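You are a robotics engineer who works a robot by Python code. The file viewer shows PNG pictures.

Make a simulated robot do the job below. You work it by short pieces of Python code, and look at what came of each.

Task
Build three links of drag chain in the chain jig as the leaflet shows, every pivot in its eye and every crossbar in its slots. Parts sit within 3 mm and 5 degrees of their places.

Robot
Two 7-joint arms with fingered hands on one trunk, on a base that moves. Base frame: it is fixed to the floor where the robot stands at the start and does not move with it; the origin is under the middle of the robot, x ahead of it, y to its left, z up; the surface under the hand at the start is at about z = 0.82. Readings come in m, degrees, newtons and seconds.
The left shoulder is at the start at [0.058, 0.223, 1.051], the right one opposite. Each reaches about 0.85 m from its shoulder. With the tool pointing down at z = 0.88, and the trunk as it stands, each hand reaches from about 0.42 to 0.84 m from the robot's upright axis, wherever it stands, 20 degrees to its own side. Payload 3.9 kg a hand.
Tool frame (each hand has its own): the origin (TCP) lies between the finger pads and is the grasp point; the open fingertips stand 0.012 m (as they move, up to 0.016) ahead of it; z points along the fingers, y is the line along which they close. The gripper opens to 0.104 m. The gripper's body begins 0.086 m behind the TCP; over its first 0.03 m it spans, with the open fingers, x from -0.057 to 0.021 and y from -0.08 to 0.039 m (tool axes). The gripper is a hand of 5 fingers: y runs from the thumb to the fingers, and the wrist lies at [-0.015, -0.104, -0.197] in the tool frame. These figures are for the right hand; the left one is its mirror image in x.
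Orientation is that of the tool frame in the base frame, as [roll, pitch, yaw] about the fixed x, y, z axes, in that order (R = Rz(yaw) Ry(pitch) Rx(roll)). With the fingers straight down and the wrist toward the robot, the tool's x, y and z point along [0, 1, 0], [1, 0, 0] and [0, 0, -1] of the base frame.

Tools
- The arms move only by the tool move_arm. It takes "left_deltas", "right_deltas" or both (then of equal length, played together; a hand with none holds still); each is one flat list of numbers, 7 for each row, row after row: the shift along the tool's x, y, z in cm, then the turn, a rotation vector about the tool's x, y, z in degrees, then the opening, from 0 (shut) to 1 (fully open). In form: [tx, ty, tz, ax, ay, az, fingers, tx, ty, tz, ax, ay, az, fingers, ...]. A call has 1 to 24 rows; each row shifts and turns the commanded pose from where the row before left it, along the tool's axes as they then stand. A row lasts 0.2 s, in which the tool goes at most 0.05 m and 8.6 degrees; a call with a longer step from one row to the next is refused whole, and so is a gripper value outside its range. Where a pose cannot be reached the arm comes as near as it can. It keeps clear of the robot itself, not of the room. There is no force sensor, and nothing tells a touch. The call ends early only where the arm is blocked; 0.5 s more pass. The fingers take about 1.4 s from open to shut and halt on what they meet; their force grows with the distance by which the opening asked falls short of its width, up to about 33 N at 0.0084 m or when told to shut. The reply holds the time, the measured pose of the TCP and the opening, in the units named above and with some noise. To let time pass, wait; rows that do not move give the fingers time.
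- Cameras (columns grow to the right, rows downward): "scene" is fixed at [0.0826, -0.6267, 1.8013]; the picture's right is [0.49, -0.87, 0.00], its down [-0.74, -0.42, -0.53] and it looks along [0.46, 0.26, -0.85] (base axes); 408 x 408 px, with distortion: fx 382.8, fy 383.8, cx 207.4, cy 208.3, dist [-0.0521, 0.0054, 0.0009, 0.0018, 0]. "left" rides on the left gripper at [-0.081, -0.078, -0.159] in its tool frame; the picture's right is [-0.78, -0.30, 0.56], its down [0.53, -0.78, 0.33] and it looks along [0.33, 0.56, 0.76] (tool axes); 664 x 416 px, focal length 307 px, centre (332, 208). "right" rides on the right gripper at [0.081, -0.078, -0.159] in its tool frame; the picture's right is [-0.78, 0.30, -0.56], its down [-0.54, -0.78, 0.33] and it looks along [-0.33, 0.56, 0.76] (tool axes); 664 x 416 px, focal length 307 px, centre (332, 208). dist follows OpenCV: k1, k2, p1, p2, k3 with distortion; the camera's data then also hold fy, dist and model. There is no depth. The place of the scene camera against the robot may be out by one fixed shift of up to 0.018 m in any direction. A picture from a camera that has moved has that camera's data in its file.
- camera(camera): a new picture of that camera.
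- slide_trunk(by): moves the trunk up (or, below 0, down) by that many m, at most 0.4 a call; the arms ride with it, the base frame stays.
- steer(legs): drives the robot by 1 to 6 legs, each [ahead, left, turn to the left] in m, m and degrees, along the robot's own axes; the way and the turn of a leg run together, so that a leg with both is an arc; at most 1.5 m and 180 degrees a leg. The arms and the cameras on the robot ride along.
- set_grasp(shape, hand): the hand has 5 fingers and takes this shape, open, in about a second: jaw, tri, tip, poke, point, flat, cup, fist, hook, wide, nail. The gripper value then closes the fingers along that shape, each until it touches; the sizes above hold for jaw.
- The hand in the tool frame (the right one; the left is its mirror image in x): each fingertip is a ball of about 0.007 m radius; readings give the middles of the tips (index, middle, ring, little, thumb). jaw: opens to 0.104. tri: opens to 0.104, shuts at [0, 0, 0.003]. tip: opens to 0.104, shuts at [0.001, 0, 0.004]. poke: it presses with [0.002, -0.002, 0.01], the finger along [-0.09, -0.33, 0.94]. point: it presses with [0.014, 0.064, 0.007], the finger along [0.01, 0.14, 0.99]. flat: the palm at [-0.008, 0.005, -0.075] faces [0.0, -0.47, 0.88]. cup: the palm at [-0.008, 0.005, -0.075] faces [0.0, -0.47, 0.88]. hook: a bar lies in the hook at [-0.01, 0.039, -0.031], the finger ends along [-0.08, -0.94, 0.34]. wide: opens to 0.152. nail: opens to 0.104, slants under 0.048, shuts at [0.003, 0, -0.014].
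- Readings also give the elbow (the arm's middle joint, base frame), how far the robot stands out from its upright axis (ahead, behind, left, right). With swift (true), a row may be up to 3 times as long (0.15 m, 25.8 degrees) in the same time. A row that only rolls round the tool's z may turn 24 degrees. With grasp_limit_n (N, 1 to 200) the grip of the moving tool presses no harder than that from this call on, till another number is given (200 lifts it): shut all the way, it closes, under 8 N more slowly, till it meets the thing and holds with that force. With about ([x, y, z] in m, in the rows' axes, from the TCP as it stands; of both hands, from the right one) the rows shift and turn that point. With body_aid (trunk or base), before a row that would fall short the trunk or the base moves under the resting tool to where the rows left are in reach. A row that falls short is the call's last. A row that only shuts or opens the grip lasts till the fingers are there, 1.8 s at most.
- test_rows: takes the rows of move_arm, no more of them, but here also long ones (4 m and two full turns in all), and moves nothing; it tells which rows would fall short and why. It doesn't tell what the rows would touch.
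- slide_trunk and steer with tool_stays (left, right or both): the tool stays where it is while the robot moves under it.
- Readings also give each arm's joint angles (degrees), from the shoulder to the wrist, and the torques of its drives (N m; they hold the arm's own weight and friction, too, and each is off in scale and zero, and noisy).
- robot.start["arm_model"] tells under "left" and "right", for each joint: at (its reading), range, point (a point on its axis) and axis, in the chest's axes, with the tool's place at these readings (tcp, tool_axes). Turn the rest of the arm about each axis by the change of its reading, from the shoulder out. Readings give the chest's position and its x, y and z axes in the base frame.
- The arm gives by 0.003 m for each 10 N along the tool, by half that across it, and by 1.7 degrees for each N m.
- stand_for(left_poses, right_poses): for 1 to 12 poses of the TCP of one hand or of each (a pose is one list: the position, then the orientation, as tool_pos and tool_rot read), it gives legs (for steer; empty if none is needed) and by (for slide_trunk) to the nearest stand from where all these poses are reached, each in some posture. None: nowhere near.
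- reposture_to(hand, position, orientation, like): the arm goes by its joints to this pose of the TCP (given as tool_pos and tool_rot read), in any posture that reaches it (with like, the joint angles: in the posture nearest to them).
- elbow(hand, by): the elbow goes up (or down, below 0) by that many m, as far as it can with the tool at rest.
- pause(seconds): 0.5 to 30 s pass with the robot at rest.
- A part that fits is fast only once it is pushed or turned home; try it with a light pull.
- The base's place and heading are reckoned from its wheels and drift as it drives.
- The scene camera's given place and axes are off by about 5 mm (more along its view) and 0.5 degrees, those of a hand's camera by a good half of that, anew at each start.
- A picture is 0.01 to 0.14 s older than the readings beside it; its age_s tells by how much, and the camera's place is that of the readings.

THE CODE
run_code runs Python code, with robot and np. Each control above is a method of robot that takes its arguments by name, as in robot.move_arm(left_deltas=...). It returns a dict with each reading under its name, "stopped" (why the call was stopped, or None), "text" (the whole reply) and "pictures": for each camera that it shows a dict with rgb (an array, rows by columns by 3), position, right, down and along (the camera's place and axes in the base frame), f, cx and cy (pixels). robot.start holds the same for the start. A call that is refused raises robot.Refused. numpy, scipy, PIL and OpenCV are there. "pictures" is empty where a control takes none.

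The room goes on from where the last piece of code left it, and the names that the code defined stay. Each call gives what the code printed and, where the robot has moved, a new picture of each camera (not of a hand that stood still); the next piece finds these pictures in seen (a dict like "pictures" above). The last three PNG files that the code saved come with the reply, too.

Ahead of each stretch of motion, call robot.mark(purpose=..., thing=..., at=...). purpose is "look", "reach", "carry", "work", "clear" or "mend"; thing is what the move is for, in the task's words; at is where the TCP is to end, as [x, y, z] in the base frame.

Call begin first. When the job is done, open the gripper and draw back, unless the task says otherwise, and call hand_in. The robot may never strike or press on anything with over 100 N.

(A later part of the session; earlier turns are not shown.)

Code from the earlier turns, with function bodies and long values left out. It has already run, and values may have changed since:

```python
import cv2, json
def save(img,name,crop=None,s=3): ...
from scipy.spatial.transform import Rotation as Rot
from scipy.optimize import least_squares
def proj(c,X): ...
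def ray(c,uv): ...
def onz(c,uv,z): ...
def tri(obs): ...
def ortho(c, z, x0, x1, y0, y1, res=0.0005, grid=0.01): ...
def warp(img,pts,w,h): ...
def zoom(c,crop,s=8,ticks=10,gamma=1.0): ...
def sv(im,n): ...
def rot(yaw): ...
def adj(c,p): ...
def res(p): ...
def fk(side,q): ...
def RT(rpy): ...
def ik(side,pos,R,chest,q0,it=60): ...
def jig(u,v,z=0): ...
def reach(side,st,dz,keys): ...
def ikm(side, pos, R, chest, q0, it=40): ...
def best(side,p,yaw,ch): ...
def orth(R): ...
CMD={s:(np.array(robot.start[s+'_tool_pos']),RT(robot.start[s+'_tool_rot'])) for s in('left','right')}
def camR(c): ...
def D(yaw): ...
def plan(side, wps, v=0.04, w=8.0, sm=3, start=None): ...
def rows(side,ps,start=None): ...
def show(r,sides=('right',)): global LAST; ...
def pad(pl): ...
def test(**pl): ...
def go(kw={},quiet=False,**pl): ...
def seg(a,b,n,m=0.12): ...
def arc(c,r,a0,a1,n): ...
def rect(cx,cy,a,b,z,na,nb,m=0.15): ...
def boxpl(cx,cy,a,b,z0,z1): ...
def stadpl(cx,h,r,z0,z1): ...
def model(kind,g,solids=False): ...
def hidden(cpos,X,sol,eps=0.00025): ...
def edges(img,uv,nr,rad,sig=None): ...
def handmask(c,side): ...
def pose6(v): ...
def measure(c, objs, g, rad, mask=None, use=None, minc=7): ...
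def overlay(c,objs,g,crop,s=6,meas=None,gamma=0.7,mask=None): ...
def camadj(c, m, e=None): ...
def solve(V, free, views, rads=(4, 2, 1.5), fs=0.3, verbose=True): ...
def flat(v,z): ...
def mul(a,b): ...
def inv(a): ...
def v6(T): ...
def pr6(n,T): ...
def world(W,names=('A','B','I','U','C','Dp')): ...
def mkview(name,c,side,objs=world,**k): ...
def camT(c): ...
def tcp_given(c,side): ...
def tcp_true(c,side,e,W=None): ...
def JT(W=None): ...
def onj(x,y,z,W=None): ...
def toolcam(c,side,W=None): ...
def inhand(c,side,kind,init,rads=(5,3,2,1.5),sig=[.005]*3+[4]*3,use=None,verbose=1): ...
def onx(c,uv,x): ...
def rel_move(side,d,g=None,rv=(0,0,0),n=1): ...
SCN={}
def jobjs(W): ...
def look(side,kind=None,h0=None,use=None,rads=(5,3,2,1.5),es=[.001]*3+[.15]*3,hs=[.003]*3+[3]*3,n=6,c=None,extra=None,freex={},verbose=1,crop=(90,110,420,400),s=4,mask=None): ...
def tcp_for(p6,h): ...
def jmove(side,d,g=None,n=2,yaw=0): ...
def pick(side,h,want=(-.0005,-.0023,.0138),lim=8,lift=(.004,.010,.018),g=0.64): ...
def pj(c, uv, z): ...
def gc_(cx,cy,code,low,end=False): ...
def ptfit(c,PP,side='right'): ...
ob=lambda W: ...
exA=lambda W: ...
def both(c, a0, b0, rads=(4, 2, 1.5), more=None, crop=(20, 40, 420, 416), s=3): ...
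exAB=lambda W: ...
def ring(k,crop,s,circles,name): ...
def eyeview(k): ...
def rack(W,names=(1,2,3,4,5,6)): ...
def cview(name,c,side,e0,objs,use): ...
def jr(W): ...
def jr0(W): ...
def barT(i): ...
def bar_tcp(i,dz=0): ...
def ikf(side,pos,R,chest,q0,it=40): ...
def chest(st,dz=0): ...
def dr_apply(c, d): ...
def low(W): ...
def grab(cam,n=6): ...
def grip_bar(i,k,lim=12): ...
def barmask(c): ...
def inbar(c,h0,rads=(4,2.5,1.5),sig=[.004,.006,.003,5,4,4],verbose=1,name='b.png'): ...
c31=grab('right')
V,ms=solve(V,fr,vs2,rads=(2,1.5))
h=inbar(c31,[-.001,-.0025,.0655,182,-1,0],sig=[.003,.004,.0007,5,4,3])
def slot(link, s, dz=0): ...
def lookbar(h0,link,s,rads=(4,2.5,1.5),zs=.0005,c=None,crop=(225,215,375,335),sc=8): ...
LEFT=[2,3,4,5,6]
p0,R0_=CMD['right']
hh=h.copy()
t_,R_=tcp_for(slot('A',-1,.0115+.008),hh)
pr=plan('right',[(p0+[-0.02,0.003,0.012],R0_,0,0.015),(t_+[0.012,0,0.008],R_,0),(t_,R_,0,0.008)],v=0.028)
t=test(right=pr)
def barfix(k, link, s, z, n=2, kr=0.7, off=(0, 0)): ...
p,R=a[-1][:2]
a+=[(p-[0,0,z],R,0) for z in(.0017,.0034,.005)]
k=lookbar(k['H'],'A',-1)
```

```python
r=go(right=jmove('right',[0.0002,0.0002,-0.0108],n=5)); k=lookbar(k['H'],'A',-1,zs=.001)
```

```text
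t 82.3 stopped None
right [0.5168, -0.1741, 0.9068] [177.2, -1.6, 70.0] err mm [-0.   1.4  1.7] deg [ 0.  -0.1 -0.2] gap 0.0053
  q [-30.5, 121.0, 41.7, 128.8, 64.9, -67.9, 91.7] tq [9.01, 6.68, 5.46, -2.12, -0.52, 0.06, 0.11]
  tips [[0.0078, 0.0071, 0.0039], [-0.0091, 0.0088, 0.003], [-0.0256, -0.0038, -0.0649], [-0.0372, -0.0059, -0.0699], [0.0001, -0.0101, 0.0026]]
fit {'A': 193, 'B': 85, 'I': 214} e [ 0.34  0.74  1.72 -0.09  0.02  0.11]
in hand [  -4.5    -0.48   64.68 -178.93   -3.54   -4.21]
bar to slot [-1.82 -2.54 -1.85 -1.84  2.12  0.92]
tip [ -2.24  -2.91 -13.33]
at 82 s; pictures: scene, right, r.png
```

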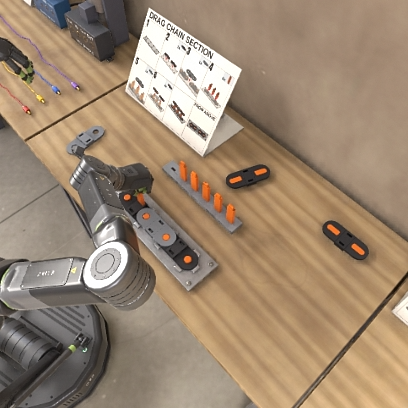

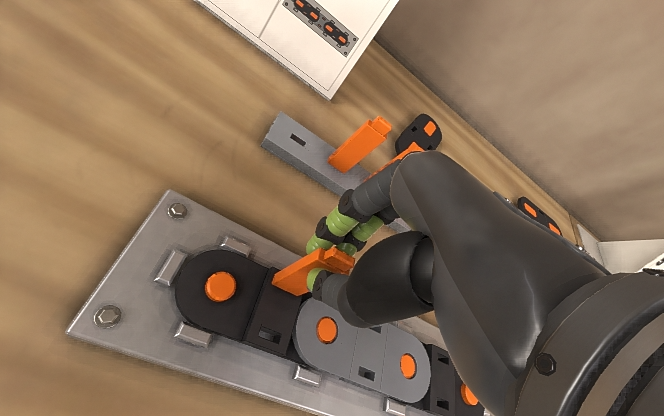

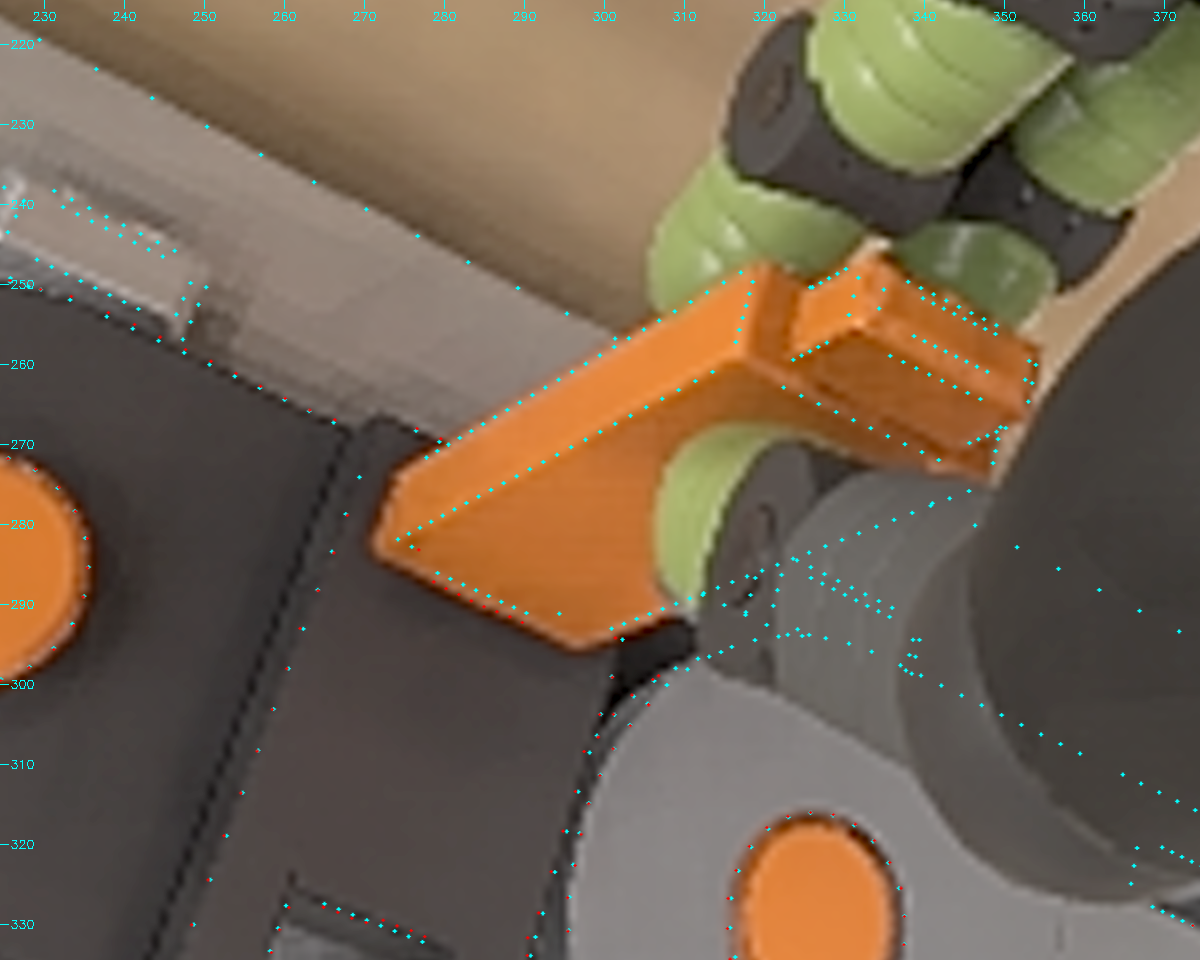

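```python
def seated(link,s,c=None,b0=None,crop=(225,215,375,335),sc=8,mask=None,freeplate=False):
    c=c or grab('right',8)
    Ts=pose6(slot(link,s)); ex=lambda W:{'H':('X',mul(mul(JT(),Ts),pose6(W['x'])))}
    k=look('right',c=c,extra=ex,freex={'x':(np.array([0,0,.0003,0,0,0]) if b0 is None else b0,[.0002,.0002,.002,2,2,1])},use={'A':None,'B':None,'I':None,'H':('v','w','h','tt','ct')},es=[.0015]*3+[.12]*3,rads=(3,2,1.5),mask=barmask(c) if mask is None else mask,crop=crop,s=sc,verbose=0)
    pr6('bar to slot',pose6(k['W']['x'])); pr6('in hand',mul(inv(k['T']),k['objs']['H'][1])); pr6('tcp',k['T']); return k
k=seated('A',-1,k['c'])
r=go(right=jmove('right',[0,0,-0.0028],n=2)); k=seated('A',-1)
```

```text
bar to slot [ 0.03 -0.01 -0.49 -0.16  0.78  0.27]
in hand [  -2.73   -3.03   63.22 -177.28   -2.23   -3.49]
tcp [ 516.91 -174.83  905.37  177.2    -1.62   70.24]
t 83.0 stopped None
right [0.5164, -0.1741, 0.9063] [177.0, -1.6, 70.2] err mm [-0.5  0.7  3.7] deg [-0.1 -0.2 -0. ] gap 0.0054
  q [-30.6, 120.9, 41.7, 128.9, 64.5, -67.8, 92.0] tq [6.9, 7.23, 4.57, -1.85, -0.02, 0.24, 0.07]
  tips [[0.0078, 0.0071, 0.0039], [-0.0091, 0.0088, 0.003], [-0.0256, -0.0038, -0.0649], [-0.0372, -0.0059, -0.0699], [0.0001, -0.0101, 0.0026]]
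bar to slot [ 0.04 -0.02 -0.43 -0.59  0.82  0.28]
in hand [  -2.7    -2.89   62.41 -177.48   -2.25   -3.53]
tcp [ 516.6  -174.7   904.62  176.99   -1.61   70.22]
at 83 s; pictures: scene, r.png
```

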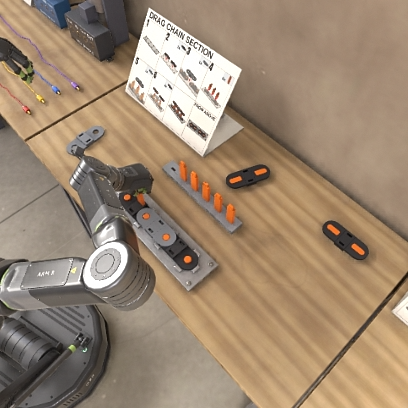

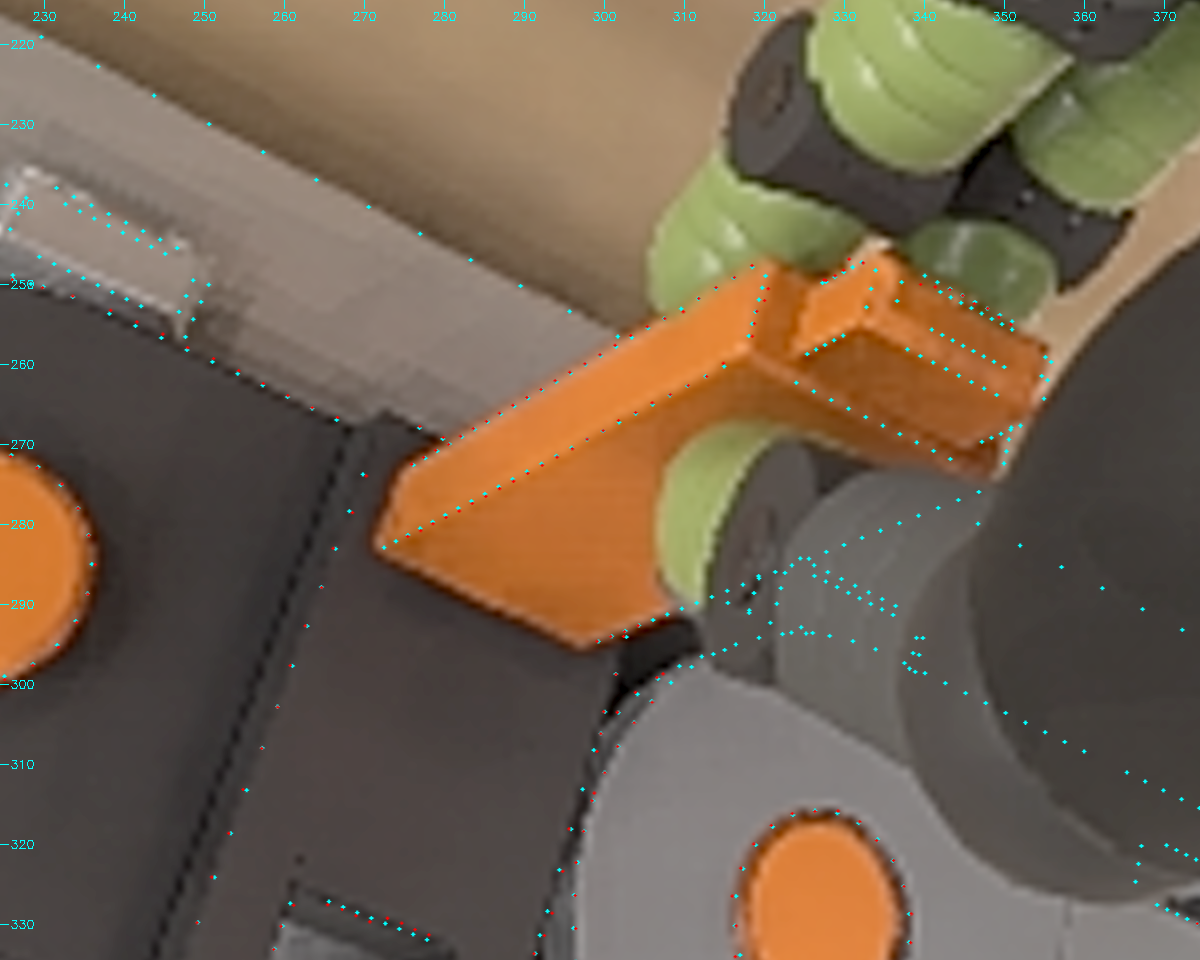

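```python
kP=k
r=go(right=jmove('right',[0,0,0.0062],n=3)); c=grab('right',8)
Ts=pose6(slot('A',-1))
ex=lambda W:{'H':('X',mul(mul(JT(),Ts),pose6(W['x']))),'A':('LO',mul(JT(),pose6(W['a6'])))}
k=look('right',c=c,extra=ex,freex={'x':([0,0,.001,0,0,0],[.0003,.0003,.002,2,2,1]),'a6':(SCN['A'][1],[.0003,.0003,.002,2,2,.2])},use={'A':None,'B':None,'I':None,'H':('v','w','h','tt','ct')},es=[.0015]*3+[.12]*3,rads=(3,2,1.5),mask=barmask(c),crop=(160,215,400,385),s=5)
pr6('in hand',mul(inv(k['T']),k['objs']['H'][1]))
```

```text
t 84.1 stopped None
right [0.5166, -0.1728, 0.9102] [177.3, -1.6, 70.1] err mm [-0.   1.9 -0.6] deg [ 0.1  0.3 -0.1] gap 0.0054
  q [-30.1, 121.1, 41.9, 128.7, 65.6, -68.1, 91.5] tq [10.54, 7.61, 6.46, -3.03, -0.76, 0.02, 0.08]
  tips [[0.0078, 0.0071, 0.0039], [-0.0091, 0.0088, 0.003], [-0.0256, -0.0038, -0.0649], [-0.0372, -0.0059, -0.0699], [0.0001, -0.0101, 0.0026]]
None {'A': (185, 0.2), 'B': (92, 0.28), 'I': (211, 0.14), 'H': (76, 0.14)}
e [-0.53  0.64  0.94 -0.07 -0.03  0.12] +- [0.44 0.41 0.36 0.09 0.09 0.07]
x [-0.03 -0.02  1.58 -0.85  1.74  0.38] +- [0.22 0.23 0.83 0.34 0.27 0.57]
a6 [89.54 -0.6  -0.14 -0.58 -0.63  0.63] +- [0.19 0.15 0.48 0.4  0.49 0.13]
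tcp [ 516.85 -174.28  907.82  177.32   -1.59   70.22]
in hand [  -3.26   -2.66   63.6  -178.07   -3.15   -3.66]
at 84 s; pictures: scene, right, r.png
```

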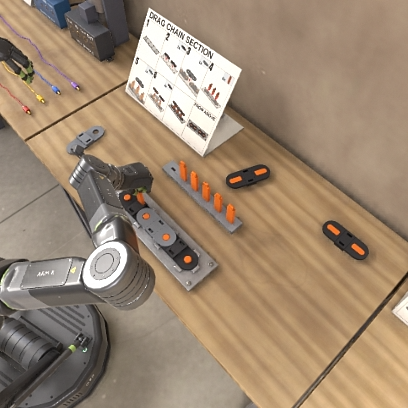

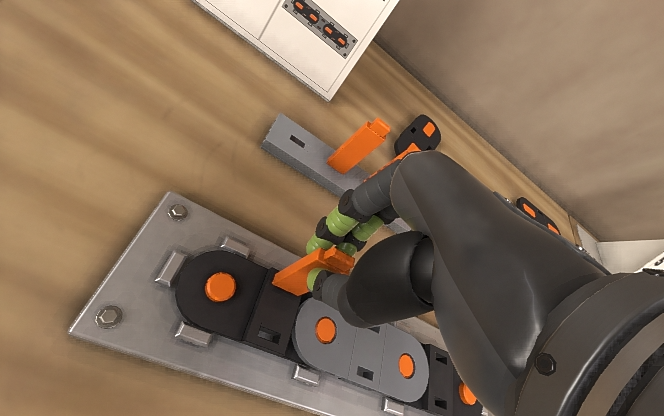

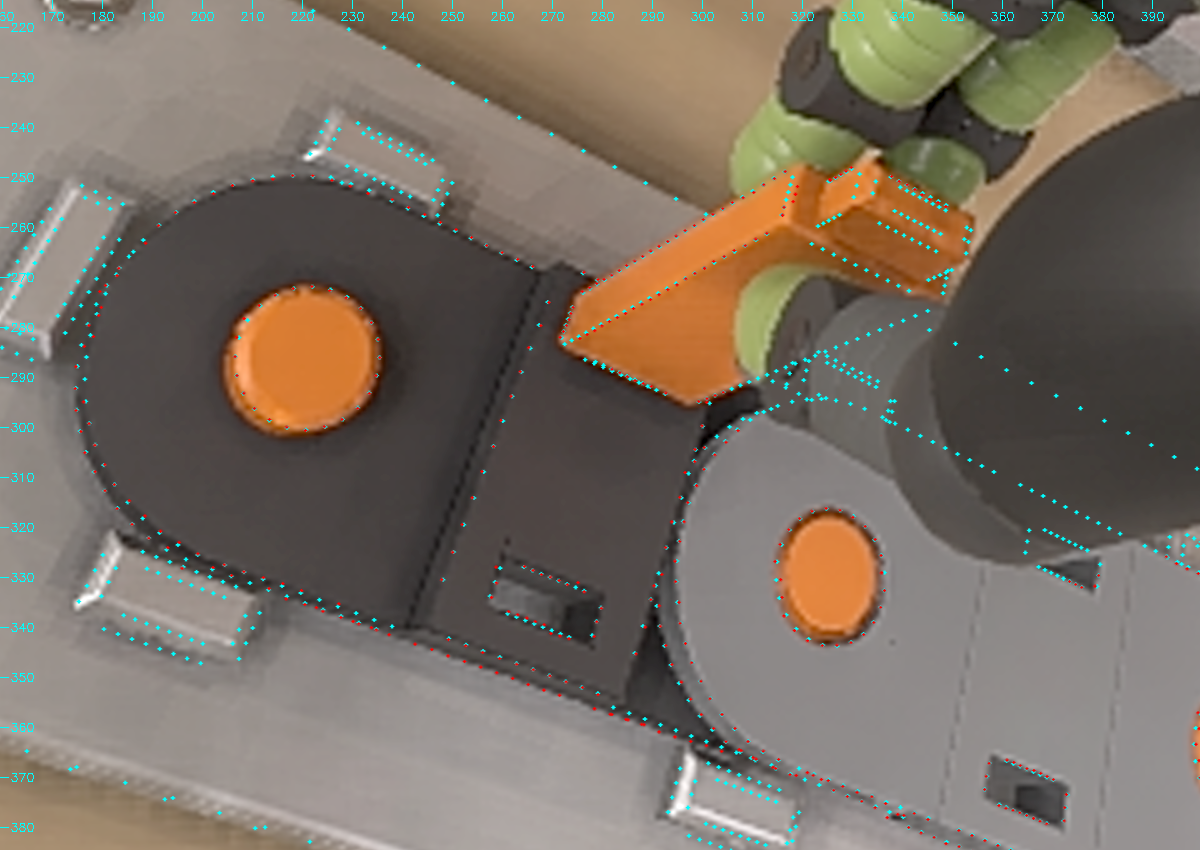

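```python
def shift(c1,c2,u,v,w=10):
    a=cv2.cvtColor(c1['rgb'],cv2.COLOR_RGB2GRAY).astype(np.float32); b=cv2.cvtColor(c2['rgb'],cv2.COLOR_RGB2GRAY).astype(np.float32)
    t=a[v-w:v+w+1,u-w:u+w+1]; M=np.array([[1,0,u-w],[0,1,v-w]],np.float32)
    _,M=cv2.findTransformECC(t,b,M,cv2.MOTION_TRANSLATION,(3,100,1e-5),None,1); return M[:,2]-[u-w,v-w]
J=JT(); feats={'screwFL':((178,211),.003),'screwNL':((107,316),.003),'guideE':((168,268),.004),'guideN':((192,336),.004),'guideN2':((307,377),.004),'guideN3':((395,408),.004),'rackslot':((298,140),.002),'rackcorner':((264,146),.002),'pinA':((220,286),.013),'slotN':((269,335),.0138),'pinI':((327,329),.0138),'slotI':((366,373),.0138),'pinI2':((408,365),.0138)}
rows_=[]
for n,((u,v),z) in feats.items():
    X=onz(kP['cam'],(u,v),J[0][2]+z); d=shift(kP['c'],k['c'],u,v,18 if n.startswith('pin') else 11); rows_.append((n,X,np.array([u,v])+d))
fix=[x for x in rows_ if x[0][:4] in('scre','guid','rack')]
s_=least_squares(lambda e:np.r_[np.concatenate([proj(camadj(kP['cam'],e),X)-uv for n,X,uv in fix])/.05,e/np.array([.005]*3+[.5]*3)],np.zeros(6),x_scale=[.001]*3+[.1]*3)
c2=camadj(kP['cam'],s_.x); print(1000*(c2['position']-kP['cam']['position']))
for n,X,uv in rows_: print(n,np.round(uv-proj(c2,X),2),'1mm up =',np.round(proj(c2,X+[0,0,.001])-proj(c2,X),2))
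print('bar foot',shift(kP['c'],k['c'],275,282,7),shift(kP['c'],k['c'],296,292,5),'top',shift(kP['c'],k['c'],330,256,9))
```

```text
[0.86873226 0.60032136 3.50288086]
screwFL [-0.07  0.09] 1mm up = [ 0.24 -0.51]
screwNL [ 0.   -0.02] 1mm up = [ 0.01 -0.21]
guideE [-0.08 -0.15] 1mm up = [ 0.23 -0.35]
guideN [-0.04  0.11] 1mm up = [ 0.32 -0.12]
guideN2 [0.07 0.01] 1mm up = [0.64 0.03]
guideN3 [-0.02 -0.09] 1mm up = [0.81 0.11]
rackslot [-0.18 -0.06] 1mm up = [ 0.44 -0.52]
rackcorner [0.36 0.12] 1mm up = [ 0.4  -0.55]
pinA [-0.06 -0.09] 1mm up = [ 0.4  -0.28]
slotN [0.   0.07] 1mm up = [ 0.55 -0.11]
pinI [-0.07 -0.05] 1mm up = [ 0.67 -0.12]
slotI [ 0.06 -0.06] 1mm up = [0.77 0.01]
pinI2 [-0.07 -0.09] 1mm up = [ 0.81 -0.01]
bar foot [0.22988892 0.32931519] [0.237854   0.15084839] top [-0.96600342  0.37834167]
at 84 s; pictures: none, as the robot has not moved
```

```python
X=onz(kP['cam'],(275,282),J[0][2]+.0138); print('foot if fixed',proj(c2,X)-[275,282])
r=go(right=jmove('right',[0,0,-0.0135],n=6),kw=dict(grasp_limit_n=22)); kQ=seated('A',-1)
def relmove(k1,k2,pts):
    rows_=[]
    for n,((u,v),z) in {**feats,**pts}.items():
        X=onz(k1['cam'],(u,v),J[0][2]+z)
        try: d=shift(k1['c'],k2['c'],u,v,18 if n.startswith('pin') else 7 if n.startswith('bar') else 11)
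        except Exception: continue
        rows_.append((n,X,np.array([u,v])+d))
    fix=[x for x in rows_ if x[0][:4] in('scre','guid','rack')]
    s_=least_squares(lambda e:np.r_[np.concatenate([proj(camadj(k1['cam'],e),X)-uv for n,X,uv in fix])/.05,e/np.array([.005]*3+[.5]*3)],np.zeros(6),x_scale=[.001]*3+[.1]*3)
    c2=camadj(k1['cam'],s_.x); print(1000*(c2['position']-k1['cam']['position']))
    for n,X,uv in rows_: print(n,np.round(uv-proj(c2,X),2),'1mm up =',np.round(proj(c2,X+[0,0,.001])-proj(c2,X),2))
relmove(kP,kQ,{'barfoot':((275,282),.0138),'barfoot2':((294,290),.0138)})
```

```text
foot if fixed [-0.9151201   0.86869784]
t 85.5 stopped None
right [0.5171, -0.1733, 0.9058] [176.7, -1.7, 70.1] err mm [ 0.3  1.  11.5] deg [-0.1 -0.6 -0.1] gap 0.0043
  q [-30.9, 121.2, 41.5, 128.8, 63.9, -67.5, 92.5] tq [3.19, 6.25, 1.24, -0.48, 1.19, 0.49, -0.07]
  tips [[0.0093, 0.0082, 0.0045], [-0.0104, 0.0092, 0.0029], [-0.0256, -0.0038, -0.0649], [-0.0372, -0.0059, -0.0699], [-0.0008, -0.0087, 0.0022]]
bar to slot [ 0.07 -0.05 -0.41 -0.72  0.91  0.99]
in hand [  -3.18   -3.59   61.3  -177.32   -2.4    -4.27]
tcp [ 517.22 -174.49  903.58  176.72   -1.74   70.21]
[-0.27912325  0.81404029 -1.09936667]
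screwFL [0.03 0.03] 1mm up = [ 0.25 -0.53]
screwNL [-0.04 -0.  ] 1mm up = [ 0.02 -0.23]
guideE [-0.06 -0.01] 1mm up = [ 0.24 -0.37]
guideN [-0.02 -0.06] 1mm up = [ 0.34 -0.13]
guideN2 [0.06 0.09] 1mm up = [0.66 0.02]
guideN3 [-0.02 -0.08] 1mm up = [0.84 0.1 ]
rackslot [-0.14 -0.12] 1mm up = [ 0.44 -0.53]
rackcorner [0.21 0.14] 1mm up = [ 0.4  -0.56]
pinA [-0.61 -0.07] 1mm up = [ 0.41 -0.3 ]
slotN [-0.58 -0.13] 1mm up = [ 0.57 -0.13]
pinI [-0.22 -0.28] 1mm up = [ 0.69 -0.13]
slotI [-0.1  -0.09] 1mm up = [0.79 0.  ]
pinI2 [0.05 0.07] 1mm up = [ 0.83 -0.02]
barfoot [-0.67  0.2 ] 1mm up = [ 0.55 -0.28]
barfoot2 [-0.75 -0.48] 1mm up = [ 0.59 -0.25]
at 86 s; pictures: scene, right, r.png
```

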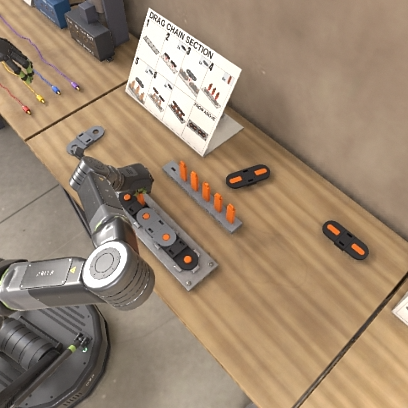

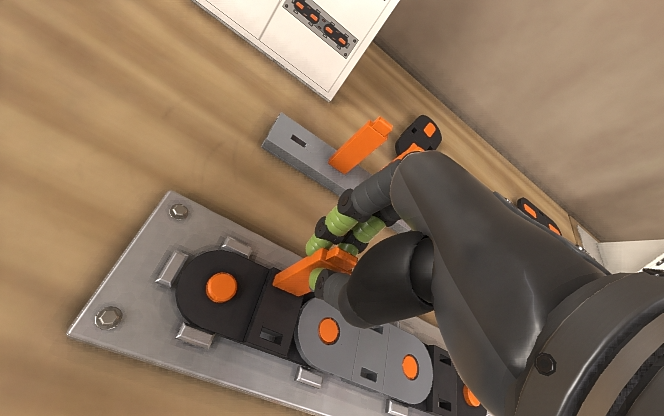

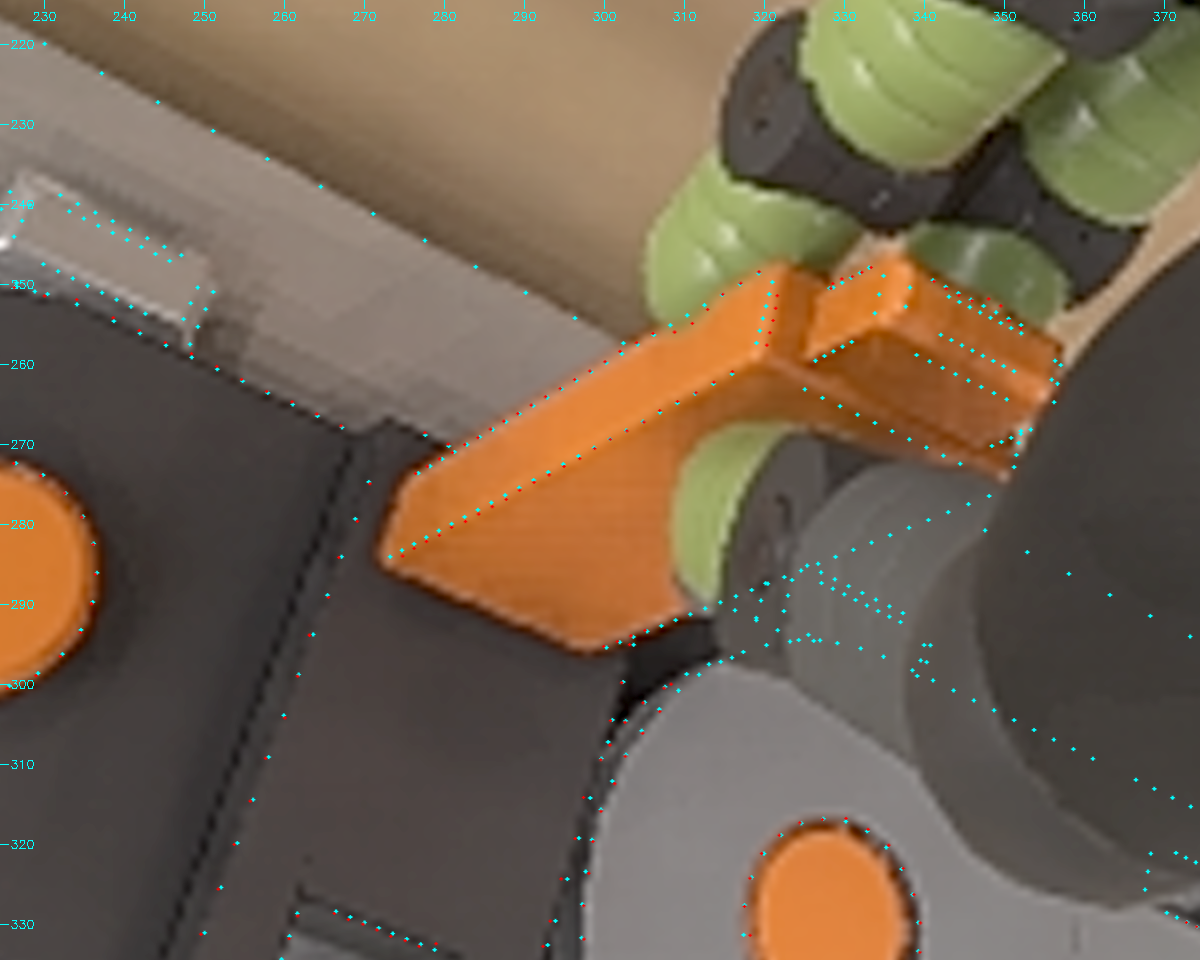

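```python
r=go(right=jmove('right',[0,0,0.0138],n=5),kw=dict(grasp_limit_n=12)); kR=seated('A',-1,b0=np.array([0,0,.002,0,0,0]))
relmove(kQ,kR,{'barfoot':((276,283),.0138),'barfoot2':((295,291),.0138)})
```

```text
t 86.9 stopped None
right [0.5158, -0.174, 0.9097] [177.4, -1.7, 70.1] err mm [-1.4  0.5 -7.7] deg [ 0.2  0.6 -0.1] gap 0.004
  q [-29.9, 120.6, 42.6, 128.7, 66.2, -68.6, 90.8] tq [10.34, 7.77, 6.37, -3.03, -0.64, 0.1, 0.0]
  tips [[0.0093, 0.0082, 0.0045], [-0.0089, 0.0092, 0.0031], [-0.0256, -0.0038, -0.0649], [-0.0372, -0.0059, -0.0699], [-0.0011, -0.0101, 0.0039]]
bar to slot [ 0.04 -0.04  1.63 -0.76  0.59  1.37]
in hand [  -2.76   -2.54   63.5  -178.07   -2.08   -4.61]
tcp [ 516.69 -174.81  907.76  177.44   -1.71   70.2 ]
[-1.06546271  5.35554745 -1.46330847]
screwFL [-0.5   1.07] 1mm up = [ 0.28 -0.53]
screwNL [ 0.47 -0.73] 1mm up = [ 0.06 -0.24]
guideE [-0.77  0.16] 1mm up = [ 0.27 -0.38]
guideN [-1.51 -0.77] 1mm up = [ 0.37 -0.15]
guideN2 [3.38 0.99] 1mm up = [0.68 0.  ]
guideN3 [-1.59 -0.55] 1mm up = [0.83 0.09]
rackslot [ 0.62 -0.09] 1mm up = [ 0.46 -0.52]
rackcorner [0.13 0.16] 1mm up = [ 0.42 -0.56]
pinA [-1.95 -0.07] 1mm up = [ 0.44 -0.31]
slotN [-2.59 -0.5 ] 1mm up = [ 0.6  -0.14]
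pinI [-2.23 -0.31] 1mm up = [ 0.7  -0.14]
slotI [-2.19 -0.55] 1mm up = [ 0.8  -0.01]
pinI2 [-1.05 -0.21] 1mm up = [ 0.83 -0.03]
barfoot [-0.64 -0.65] 1mm up = [ 0.57 -0.29]
barfoot2 [-0.27 -0.79] 1mm up = [ 0.61 -0.26]
at 87 s; pictures: scene, right, r.png
```

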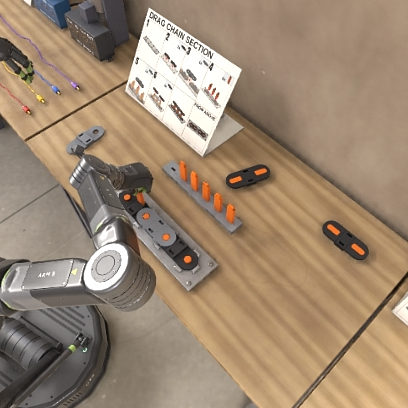

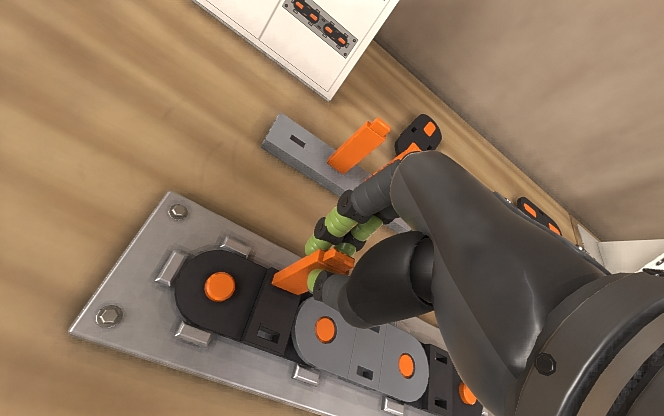

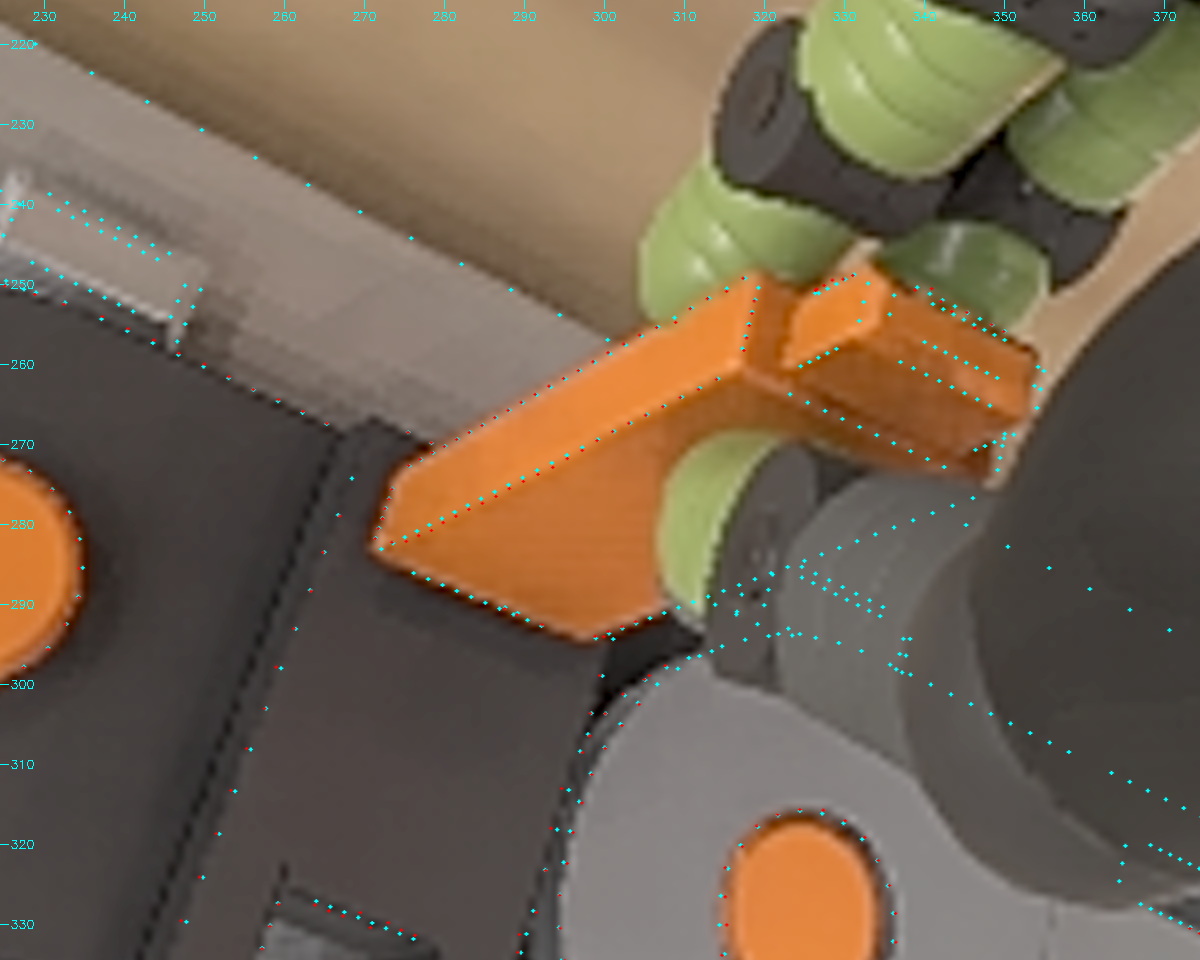

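```python
def done_bar(i,link,s):
    SCN['Y%d'%i]=('X',slot(link,s))
def leave_bar(i,nxt=None,relief=0.001):
    p,R=CMD['right']
    robot.mark(purpose='clear',thing='crossbar %d'%i,at=(p+[0,0,.042]).tolist())
    a=[(p+[0,0,relief],R,0),(p+[0,0,relief],R,0.17)]+[(p+[0,0,z],R,0.17) for z in(.006,.017,.031)]
    if nxt is None: return go(right=a+[(p+[0,0,.046],R,0.2)])
    r=go(right=a,quiet=True)
    t_,R_=bar_tcp(nxt); robot.mark(purpose='reach',thing='crossbar %d'%nxt,at=t_.tolist())
    pr=plan('right',[(p+[0.003,0,.05],R,0.2,0.02),(t_+[0,0,0.052],R_,0.24),(t_+[0,0,0.008],R_,0.24,0.014)],v=0.035,sm=2)
    return go(right=pr)
def look_rack(i):
    c=grab('right',8); k=look('right',c=c,extra=lambda W:rack(W,LEFT),use=['K']+['X%d'%j for j in LEFT],crop=(160,170,420,400),s=4,es=[.002]*3+[.12]*3,rads=(6,4,2,1.5))
    pr6('bar in tool',mul(inv(k['T']),barT(i))); return k
r=go(right=jmove('right',[0,0,-0.0036],n=2)); k=seated('A',-1)
done_bar(1,'A',-1)
r=leave_bar(1,2); kb=look_rack(2)
```

```text
t 87.6 stopped None
right [0.5165, -0.1742, 0.9069] [177.4, -1.7, 70.1] err mm [-0.2  0.6  2.7] deg [-0.  -0.  -0.1] gap 0.004
  q [-30.3, 120.6, 42.4, 128.8, 65.6, -68.4, 91.2] tq [9.66, 6.56, 5.95, -2.19, -0.51, 0.08, 0.08]
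  tips [[0.0093, 0.0082, 0.0045], [-0.0089, 0.0092, 0.0031], [-0.0256, -0.0038, -0.0649], [-0.0372, -0.0059, -0.0699], [-0.0011, -0.0101, 0.0039]]
bar to slot [ 0.01 -0.   -0.33 -0.88  0.79  1.48]
in hand [  -2.58   -2.6    62.56 -178.2    -2.21   -4.71]
tcp [ 516.72 -174.93  904.86  177.44   -1.64   70.21]
t 93.2 stopped None
right [0.6571, -0.2339, 0.9051] [-179.9, -0.2, 72.3] err mm [-0.3 -0.   1.6] deg [ 0.2  0.  -0.4] gap 0.0229
  q [-44.0, 131.5, 45.3, 91.8, 79.5, -53.3, 63.9] tq [14.65, 6.42, 6.87, -3.71, -0.43, 0.25, 0.02]
  tips [[0.0091, 0.0195, 0.0045], [-0.0085, 0.019, 0.0039], [-0.0251, -0.0066, -0.0546], [-0.0373, -0.0091, -0.0614], [0.0003, -0.0197, 0.0022]]
None {'K': (92, 0.18), 'X2': (94, 0.15), 'X3': (7, 1.29), 'X4': (11, 0.06), 'X5': (41, 0.31), 'X6': (7, 0.46)}
e [-1.5   1.06  1.17 -0.02 -0.06  0.19] +- [0.32 0.25 0.29 0.06 0.07 0.05]
tcp [ 658.29 -232.43  903.82 -179.97   -0.19   72.45]
bar in tool [ -1.87  -0.39  73.28 179.9    0.07  -0.29]
at 93 s; pictures: scene, right, r.png
```

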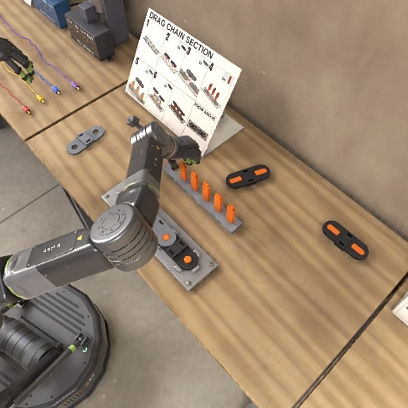

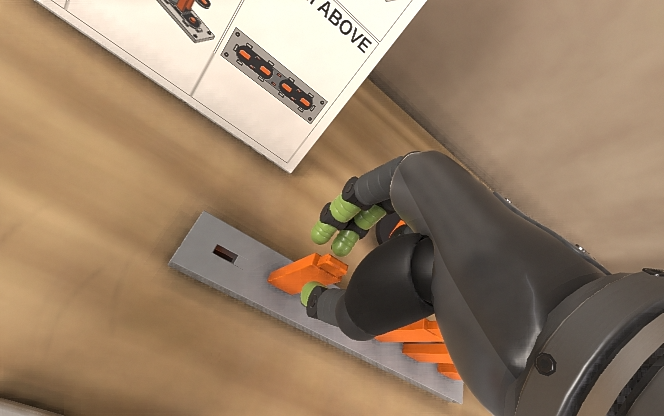

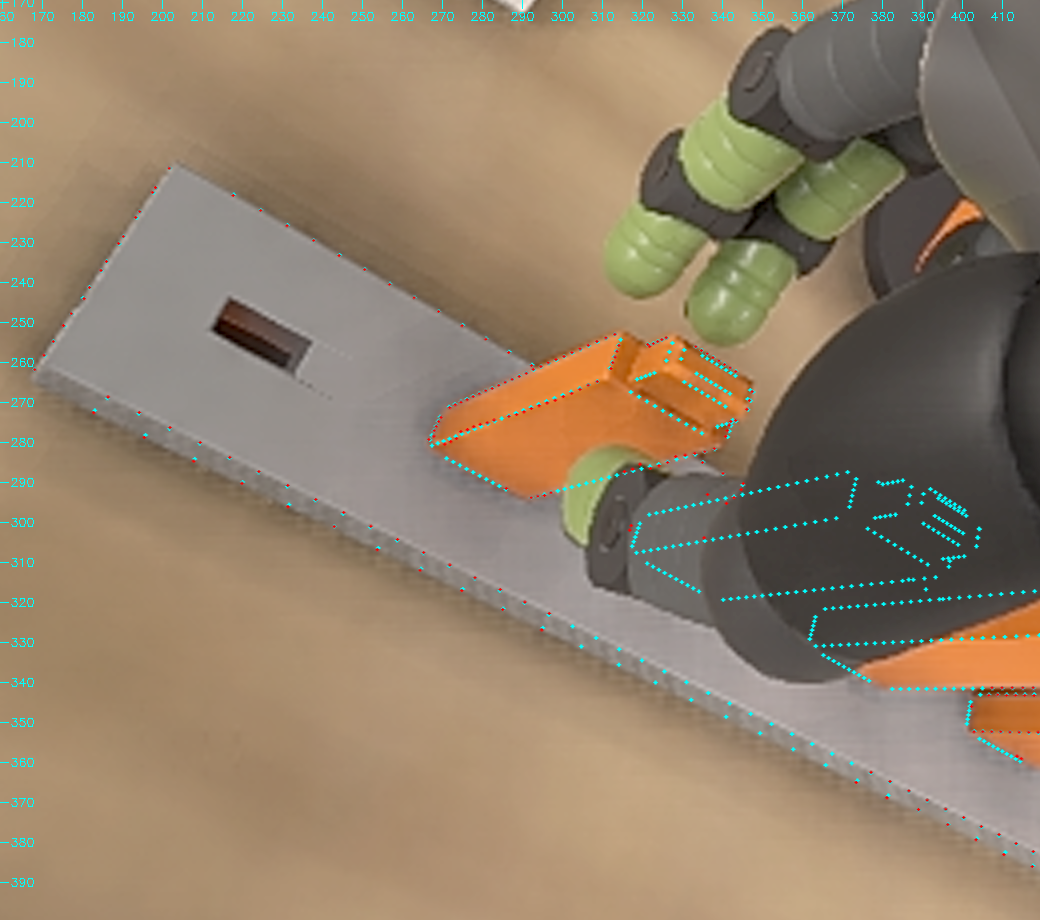

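```python
WANT=np.array([-.0005,0.0,.0665])
def take_bar(i,kb):
    r=grip_bar(i,kb); c=grab('right',8)
    k2=look('right',c=c,extra=lambda W:rack(W,LEFT),use=['K']+['X%d'%j for j in LEFT if j>i+1],es=[.002]*3+[.12]*3,verbose=0,mask=barmask(c))
    b=v6(mul(inv(k2['T']),barT(i))); pr6('bar in tool (rack)',pose6(b)); return r,b
def lift_bar(i,link,s,b):
    p,R=CMD['right']; robot.mark(purpose='carry',thing='crossbar %d'%i,at=(mul(JT(),pose6(slot(link,s)))[0]+[0,0,.065]).tolist())
    r=go(right=[(p+[0,0,z],R,0) for z in(.003,.008,.014,.021,.028)]); LEFT.remove(i)
    c=grab('right',8); h=inbar(c,[b[0]-.001,b[1]-.0005,b[2],181,-1,-1],rads=(5,3,2,1.5),sig=[.003,.004,.0006,5,4,2]); CMD['right']=(p+[0,0,.028],R); return h
r,b=take_bar(2,kb)
if 0.002<r['right_finger_gap']<0.009: h=lift_bar(2,'A',1,b)
```

```text
t 95.4 stopped None
right [0.6558, -0.2336, 0.8992] [179.7, 0.2, 72.8] err mm [-1.7 -0.   2.2] deg [-0.3 -0.2  0.1] gap 0.0052
  q [-44.3, 131.2, 44.8, 92.5, 78.3, -52.7, 64.5] tq [15.36, 5.52, 7.08, -3.17, -0.49, 0.29, 0.08]
  tips [[0.0095, 0.0083, 0.0046], [-0.0089, 0.0082, 0.0041], [-0.0246, -0.0071, -0.0596], [-0.0359, -0.0082, -0.0659], [-0.0002, -0.0112, 0.0027]]
bar in tool (rack) [  -0.43    0.28   66.83 -179.8     0.46    0.18]
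t 96.9 stopped None
right [0.6558, -0.2327, 0.9281] [179.7, 0.1, 72.8] err mm [-1.2  0.3  2.7] deg [ 0.1 -0.1 -0.1] gap 0.0042
  q [-41.4, 131.4, 45.7, 91.6, 81.7, -55.2, 61.3] tq [14.94, 6.65, 7.16, -3.91, -0.46, 0.27, 0.04]
  tips [[0.0079, 0.0084, 0.0034], [-0.0089, 0.0082, 0.0041], [-0.0263, -0.005, -0.0653], [-0.0371, -0.0046, -0.0716], [-0.0002, -0.0112, 0.0027]]
None {'H': (90, 0.16)}
H [ -1.32  -1.65  66.77 181.15  -0.34  -0.24] +- [0.24 0.23 0.57 0.18 0.18 0.59]
at 97 s; pictures: scene, right, r.png, b.png
```

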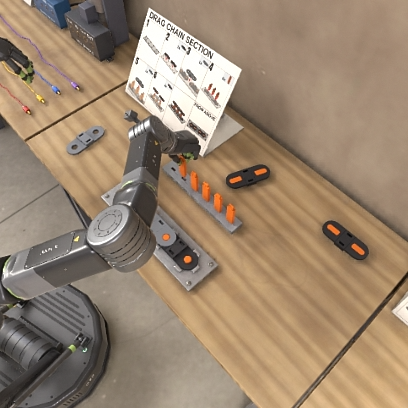

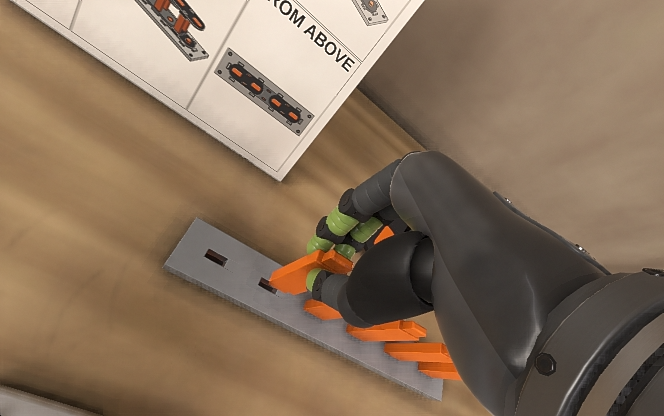

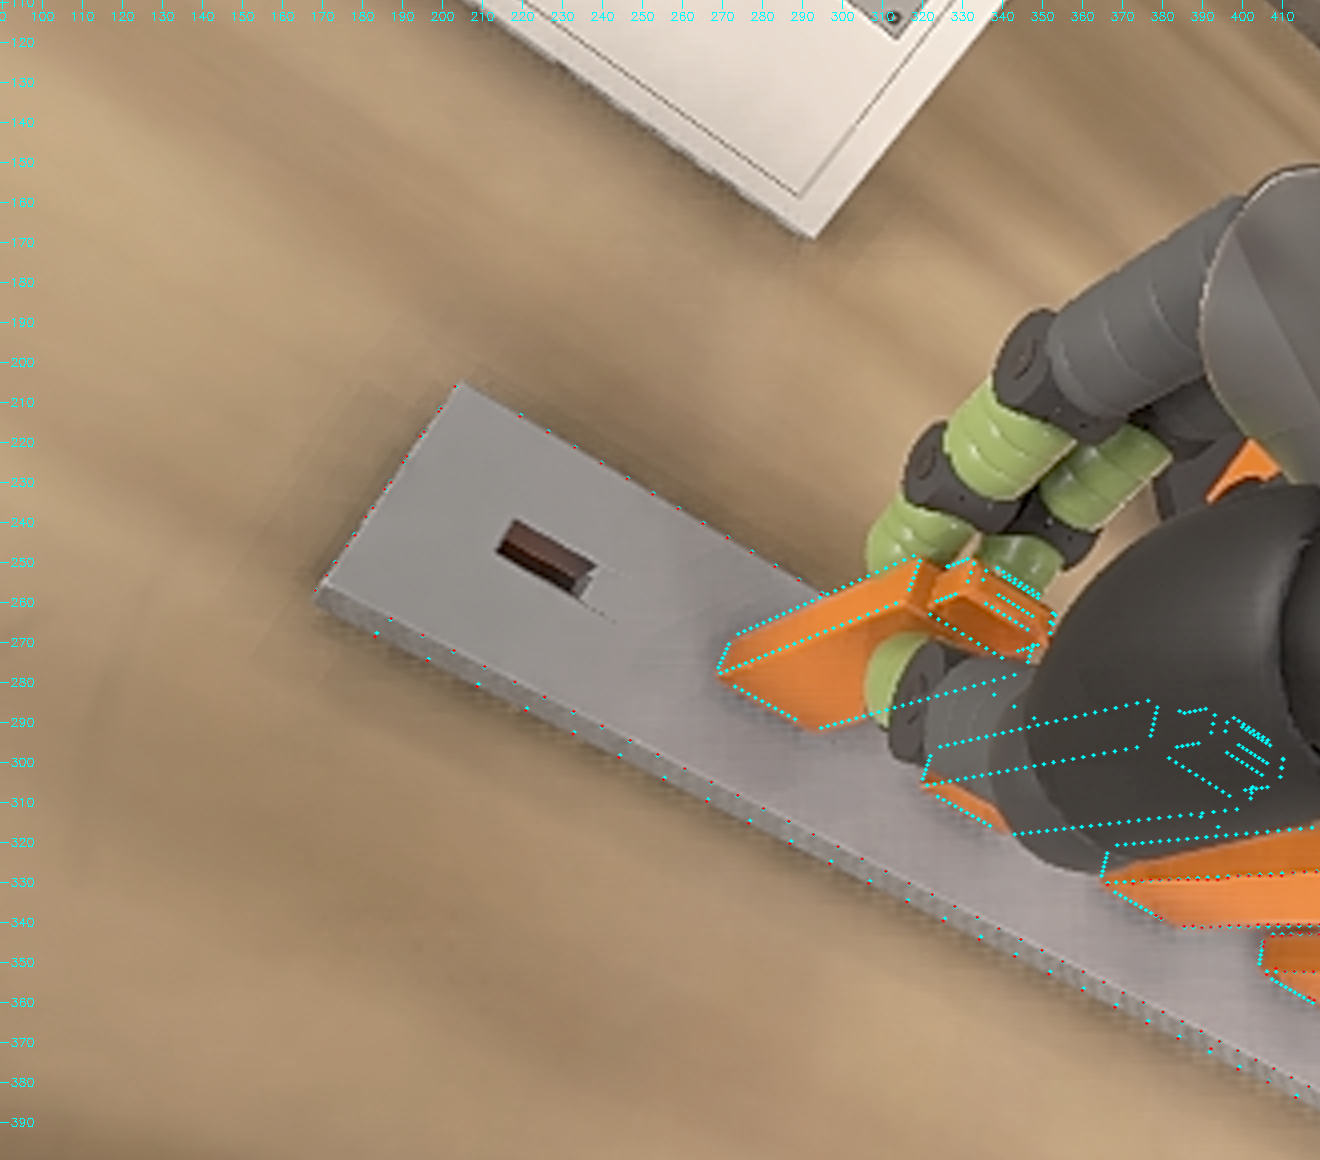

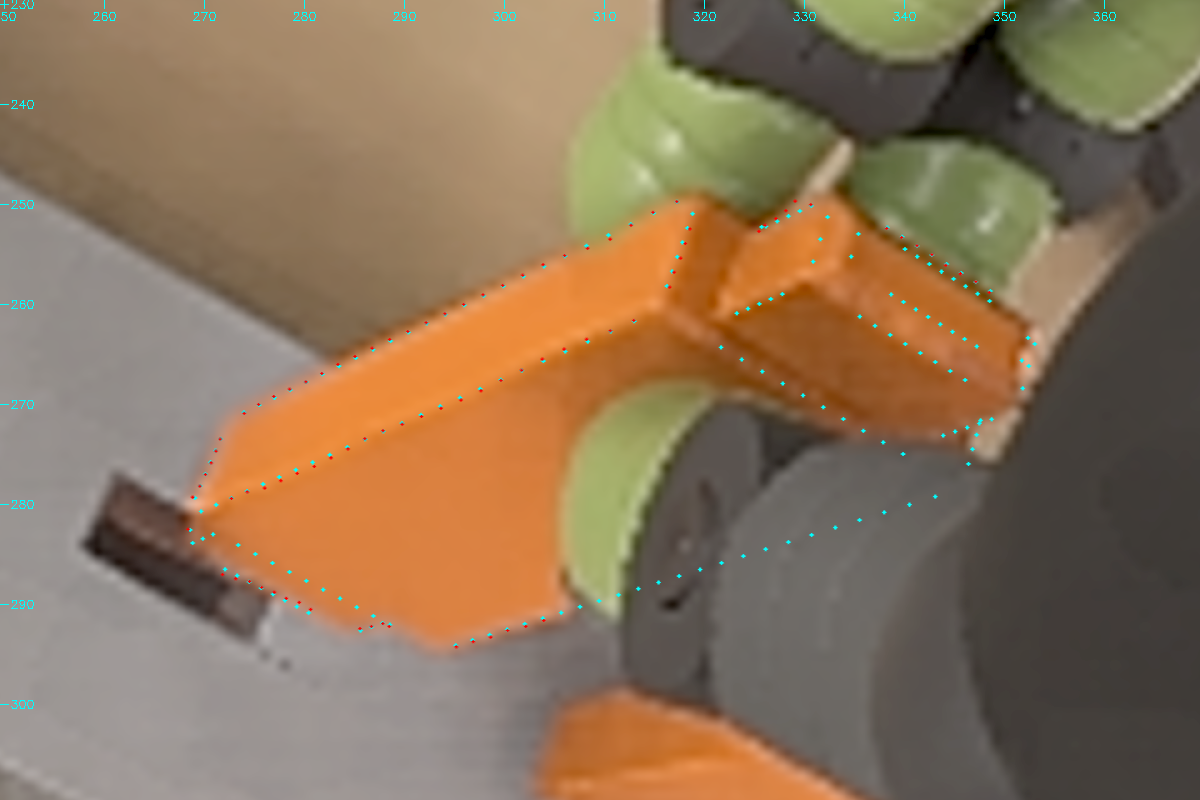

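```python
def carry_bar(link,s,h):
    p0,R0_=CMD['right']; t_,R_=tcp_for(slot(link,s,.0115+.0075),h); Jr=JT()[1]
    w=[(p0+[-0.018,0.004,0.012],R0_,0,0.015)]
    if s>0: w+=[(t_+Jr@[-.044,-.055,.007],R_,0),(t_+Jr@[-.040,-.008,.006],R_,0,.018),(t_+Jr@[-.012,.002,.003],R_,0,.016),(t_,R_,0,0.008)]
    else: w+=[(t_+Jr@[0,-.012,.007],R_,0),(t_,R_,0,0.008)]
    pr=plan('right',w,v=0.028); t=robot.test_rows(right_deltas=rows('right',pr))
    assert 'every row' in t['text'],t['text']
    return go(right=pr)
r=carry_bar('A',1,h); k=lookbar(h,'A',1)
```

```text
t 99.9 stopped None
right [0.4798, -0.1643, 0.9321] [179.0, -0.3, 72.7] err mm [-1.  -0.2  3.8] deg [-0.   0.2 -0.4] gap 0.004
  q [-24.4, 118.1, 44.3, 133.8, 72.4, -73.0, 86.8] tq [8.74, 7.98, 6.14, -3.47, -0.8, 0.1, 0.1]
  tips [[0.0087, 0.0085, 0.0037], [-0.0081, 0.0081, 0.0035], [-0.0251, -0.0051, -0.0651], [-0.0371, -0.0046, -0.0716], [-0.0002, -0.0112, 0.0027]]
fit {'A': 173, 'B': 157, 'I': 130} e [-0.97  0.83  2.17 -0.07 -0.    0.12]
in hand [  -0.24   -2.3    66.69 -178.31    0.68   -1.42]
bar to slot [-1.2   0.73 19.93  0.72 -1.01  0.97]
tip [-1.    0.88  8.44]
at 100 s; pictures: scene, right, r.png
```

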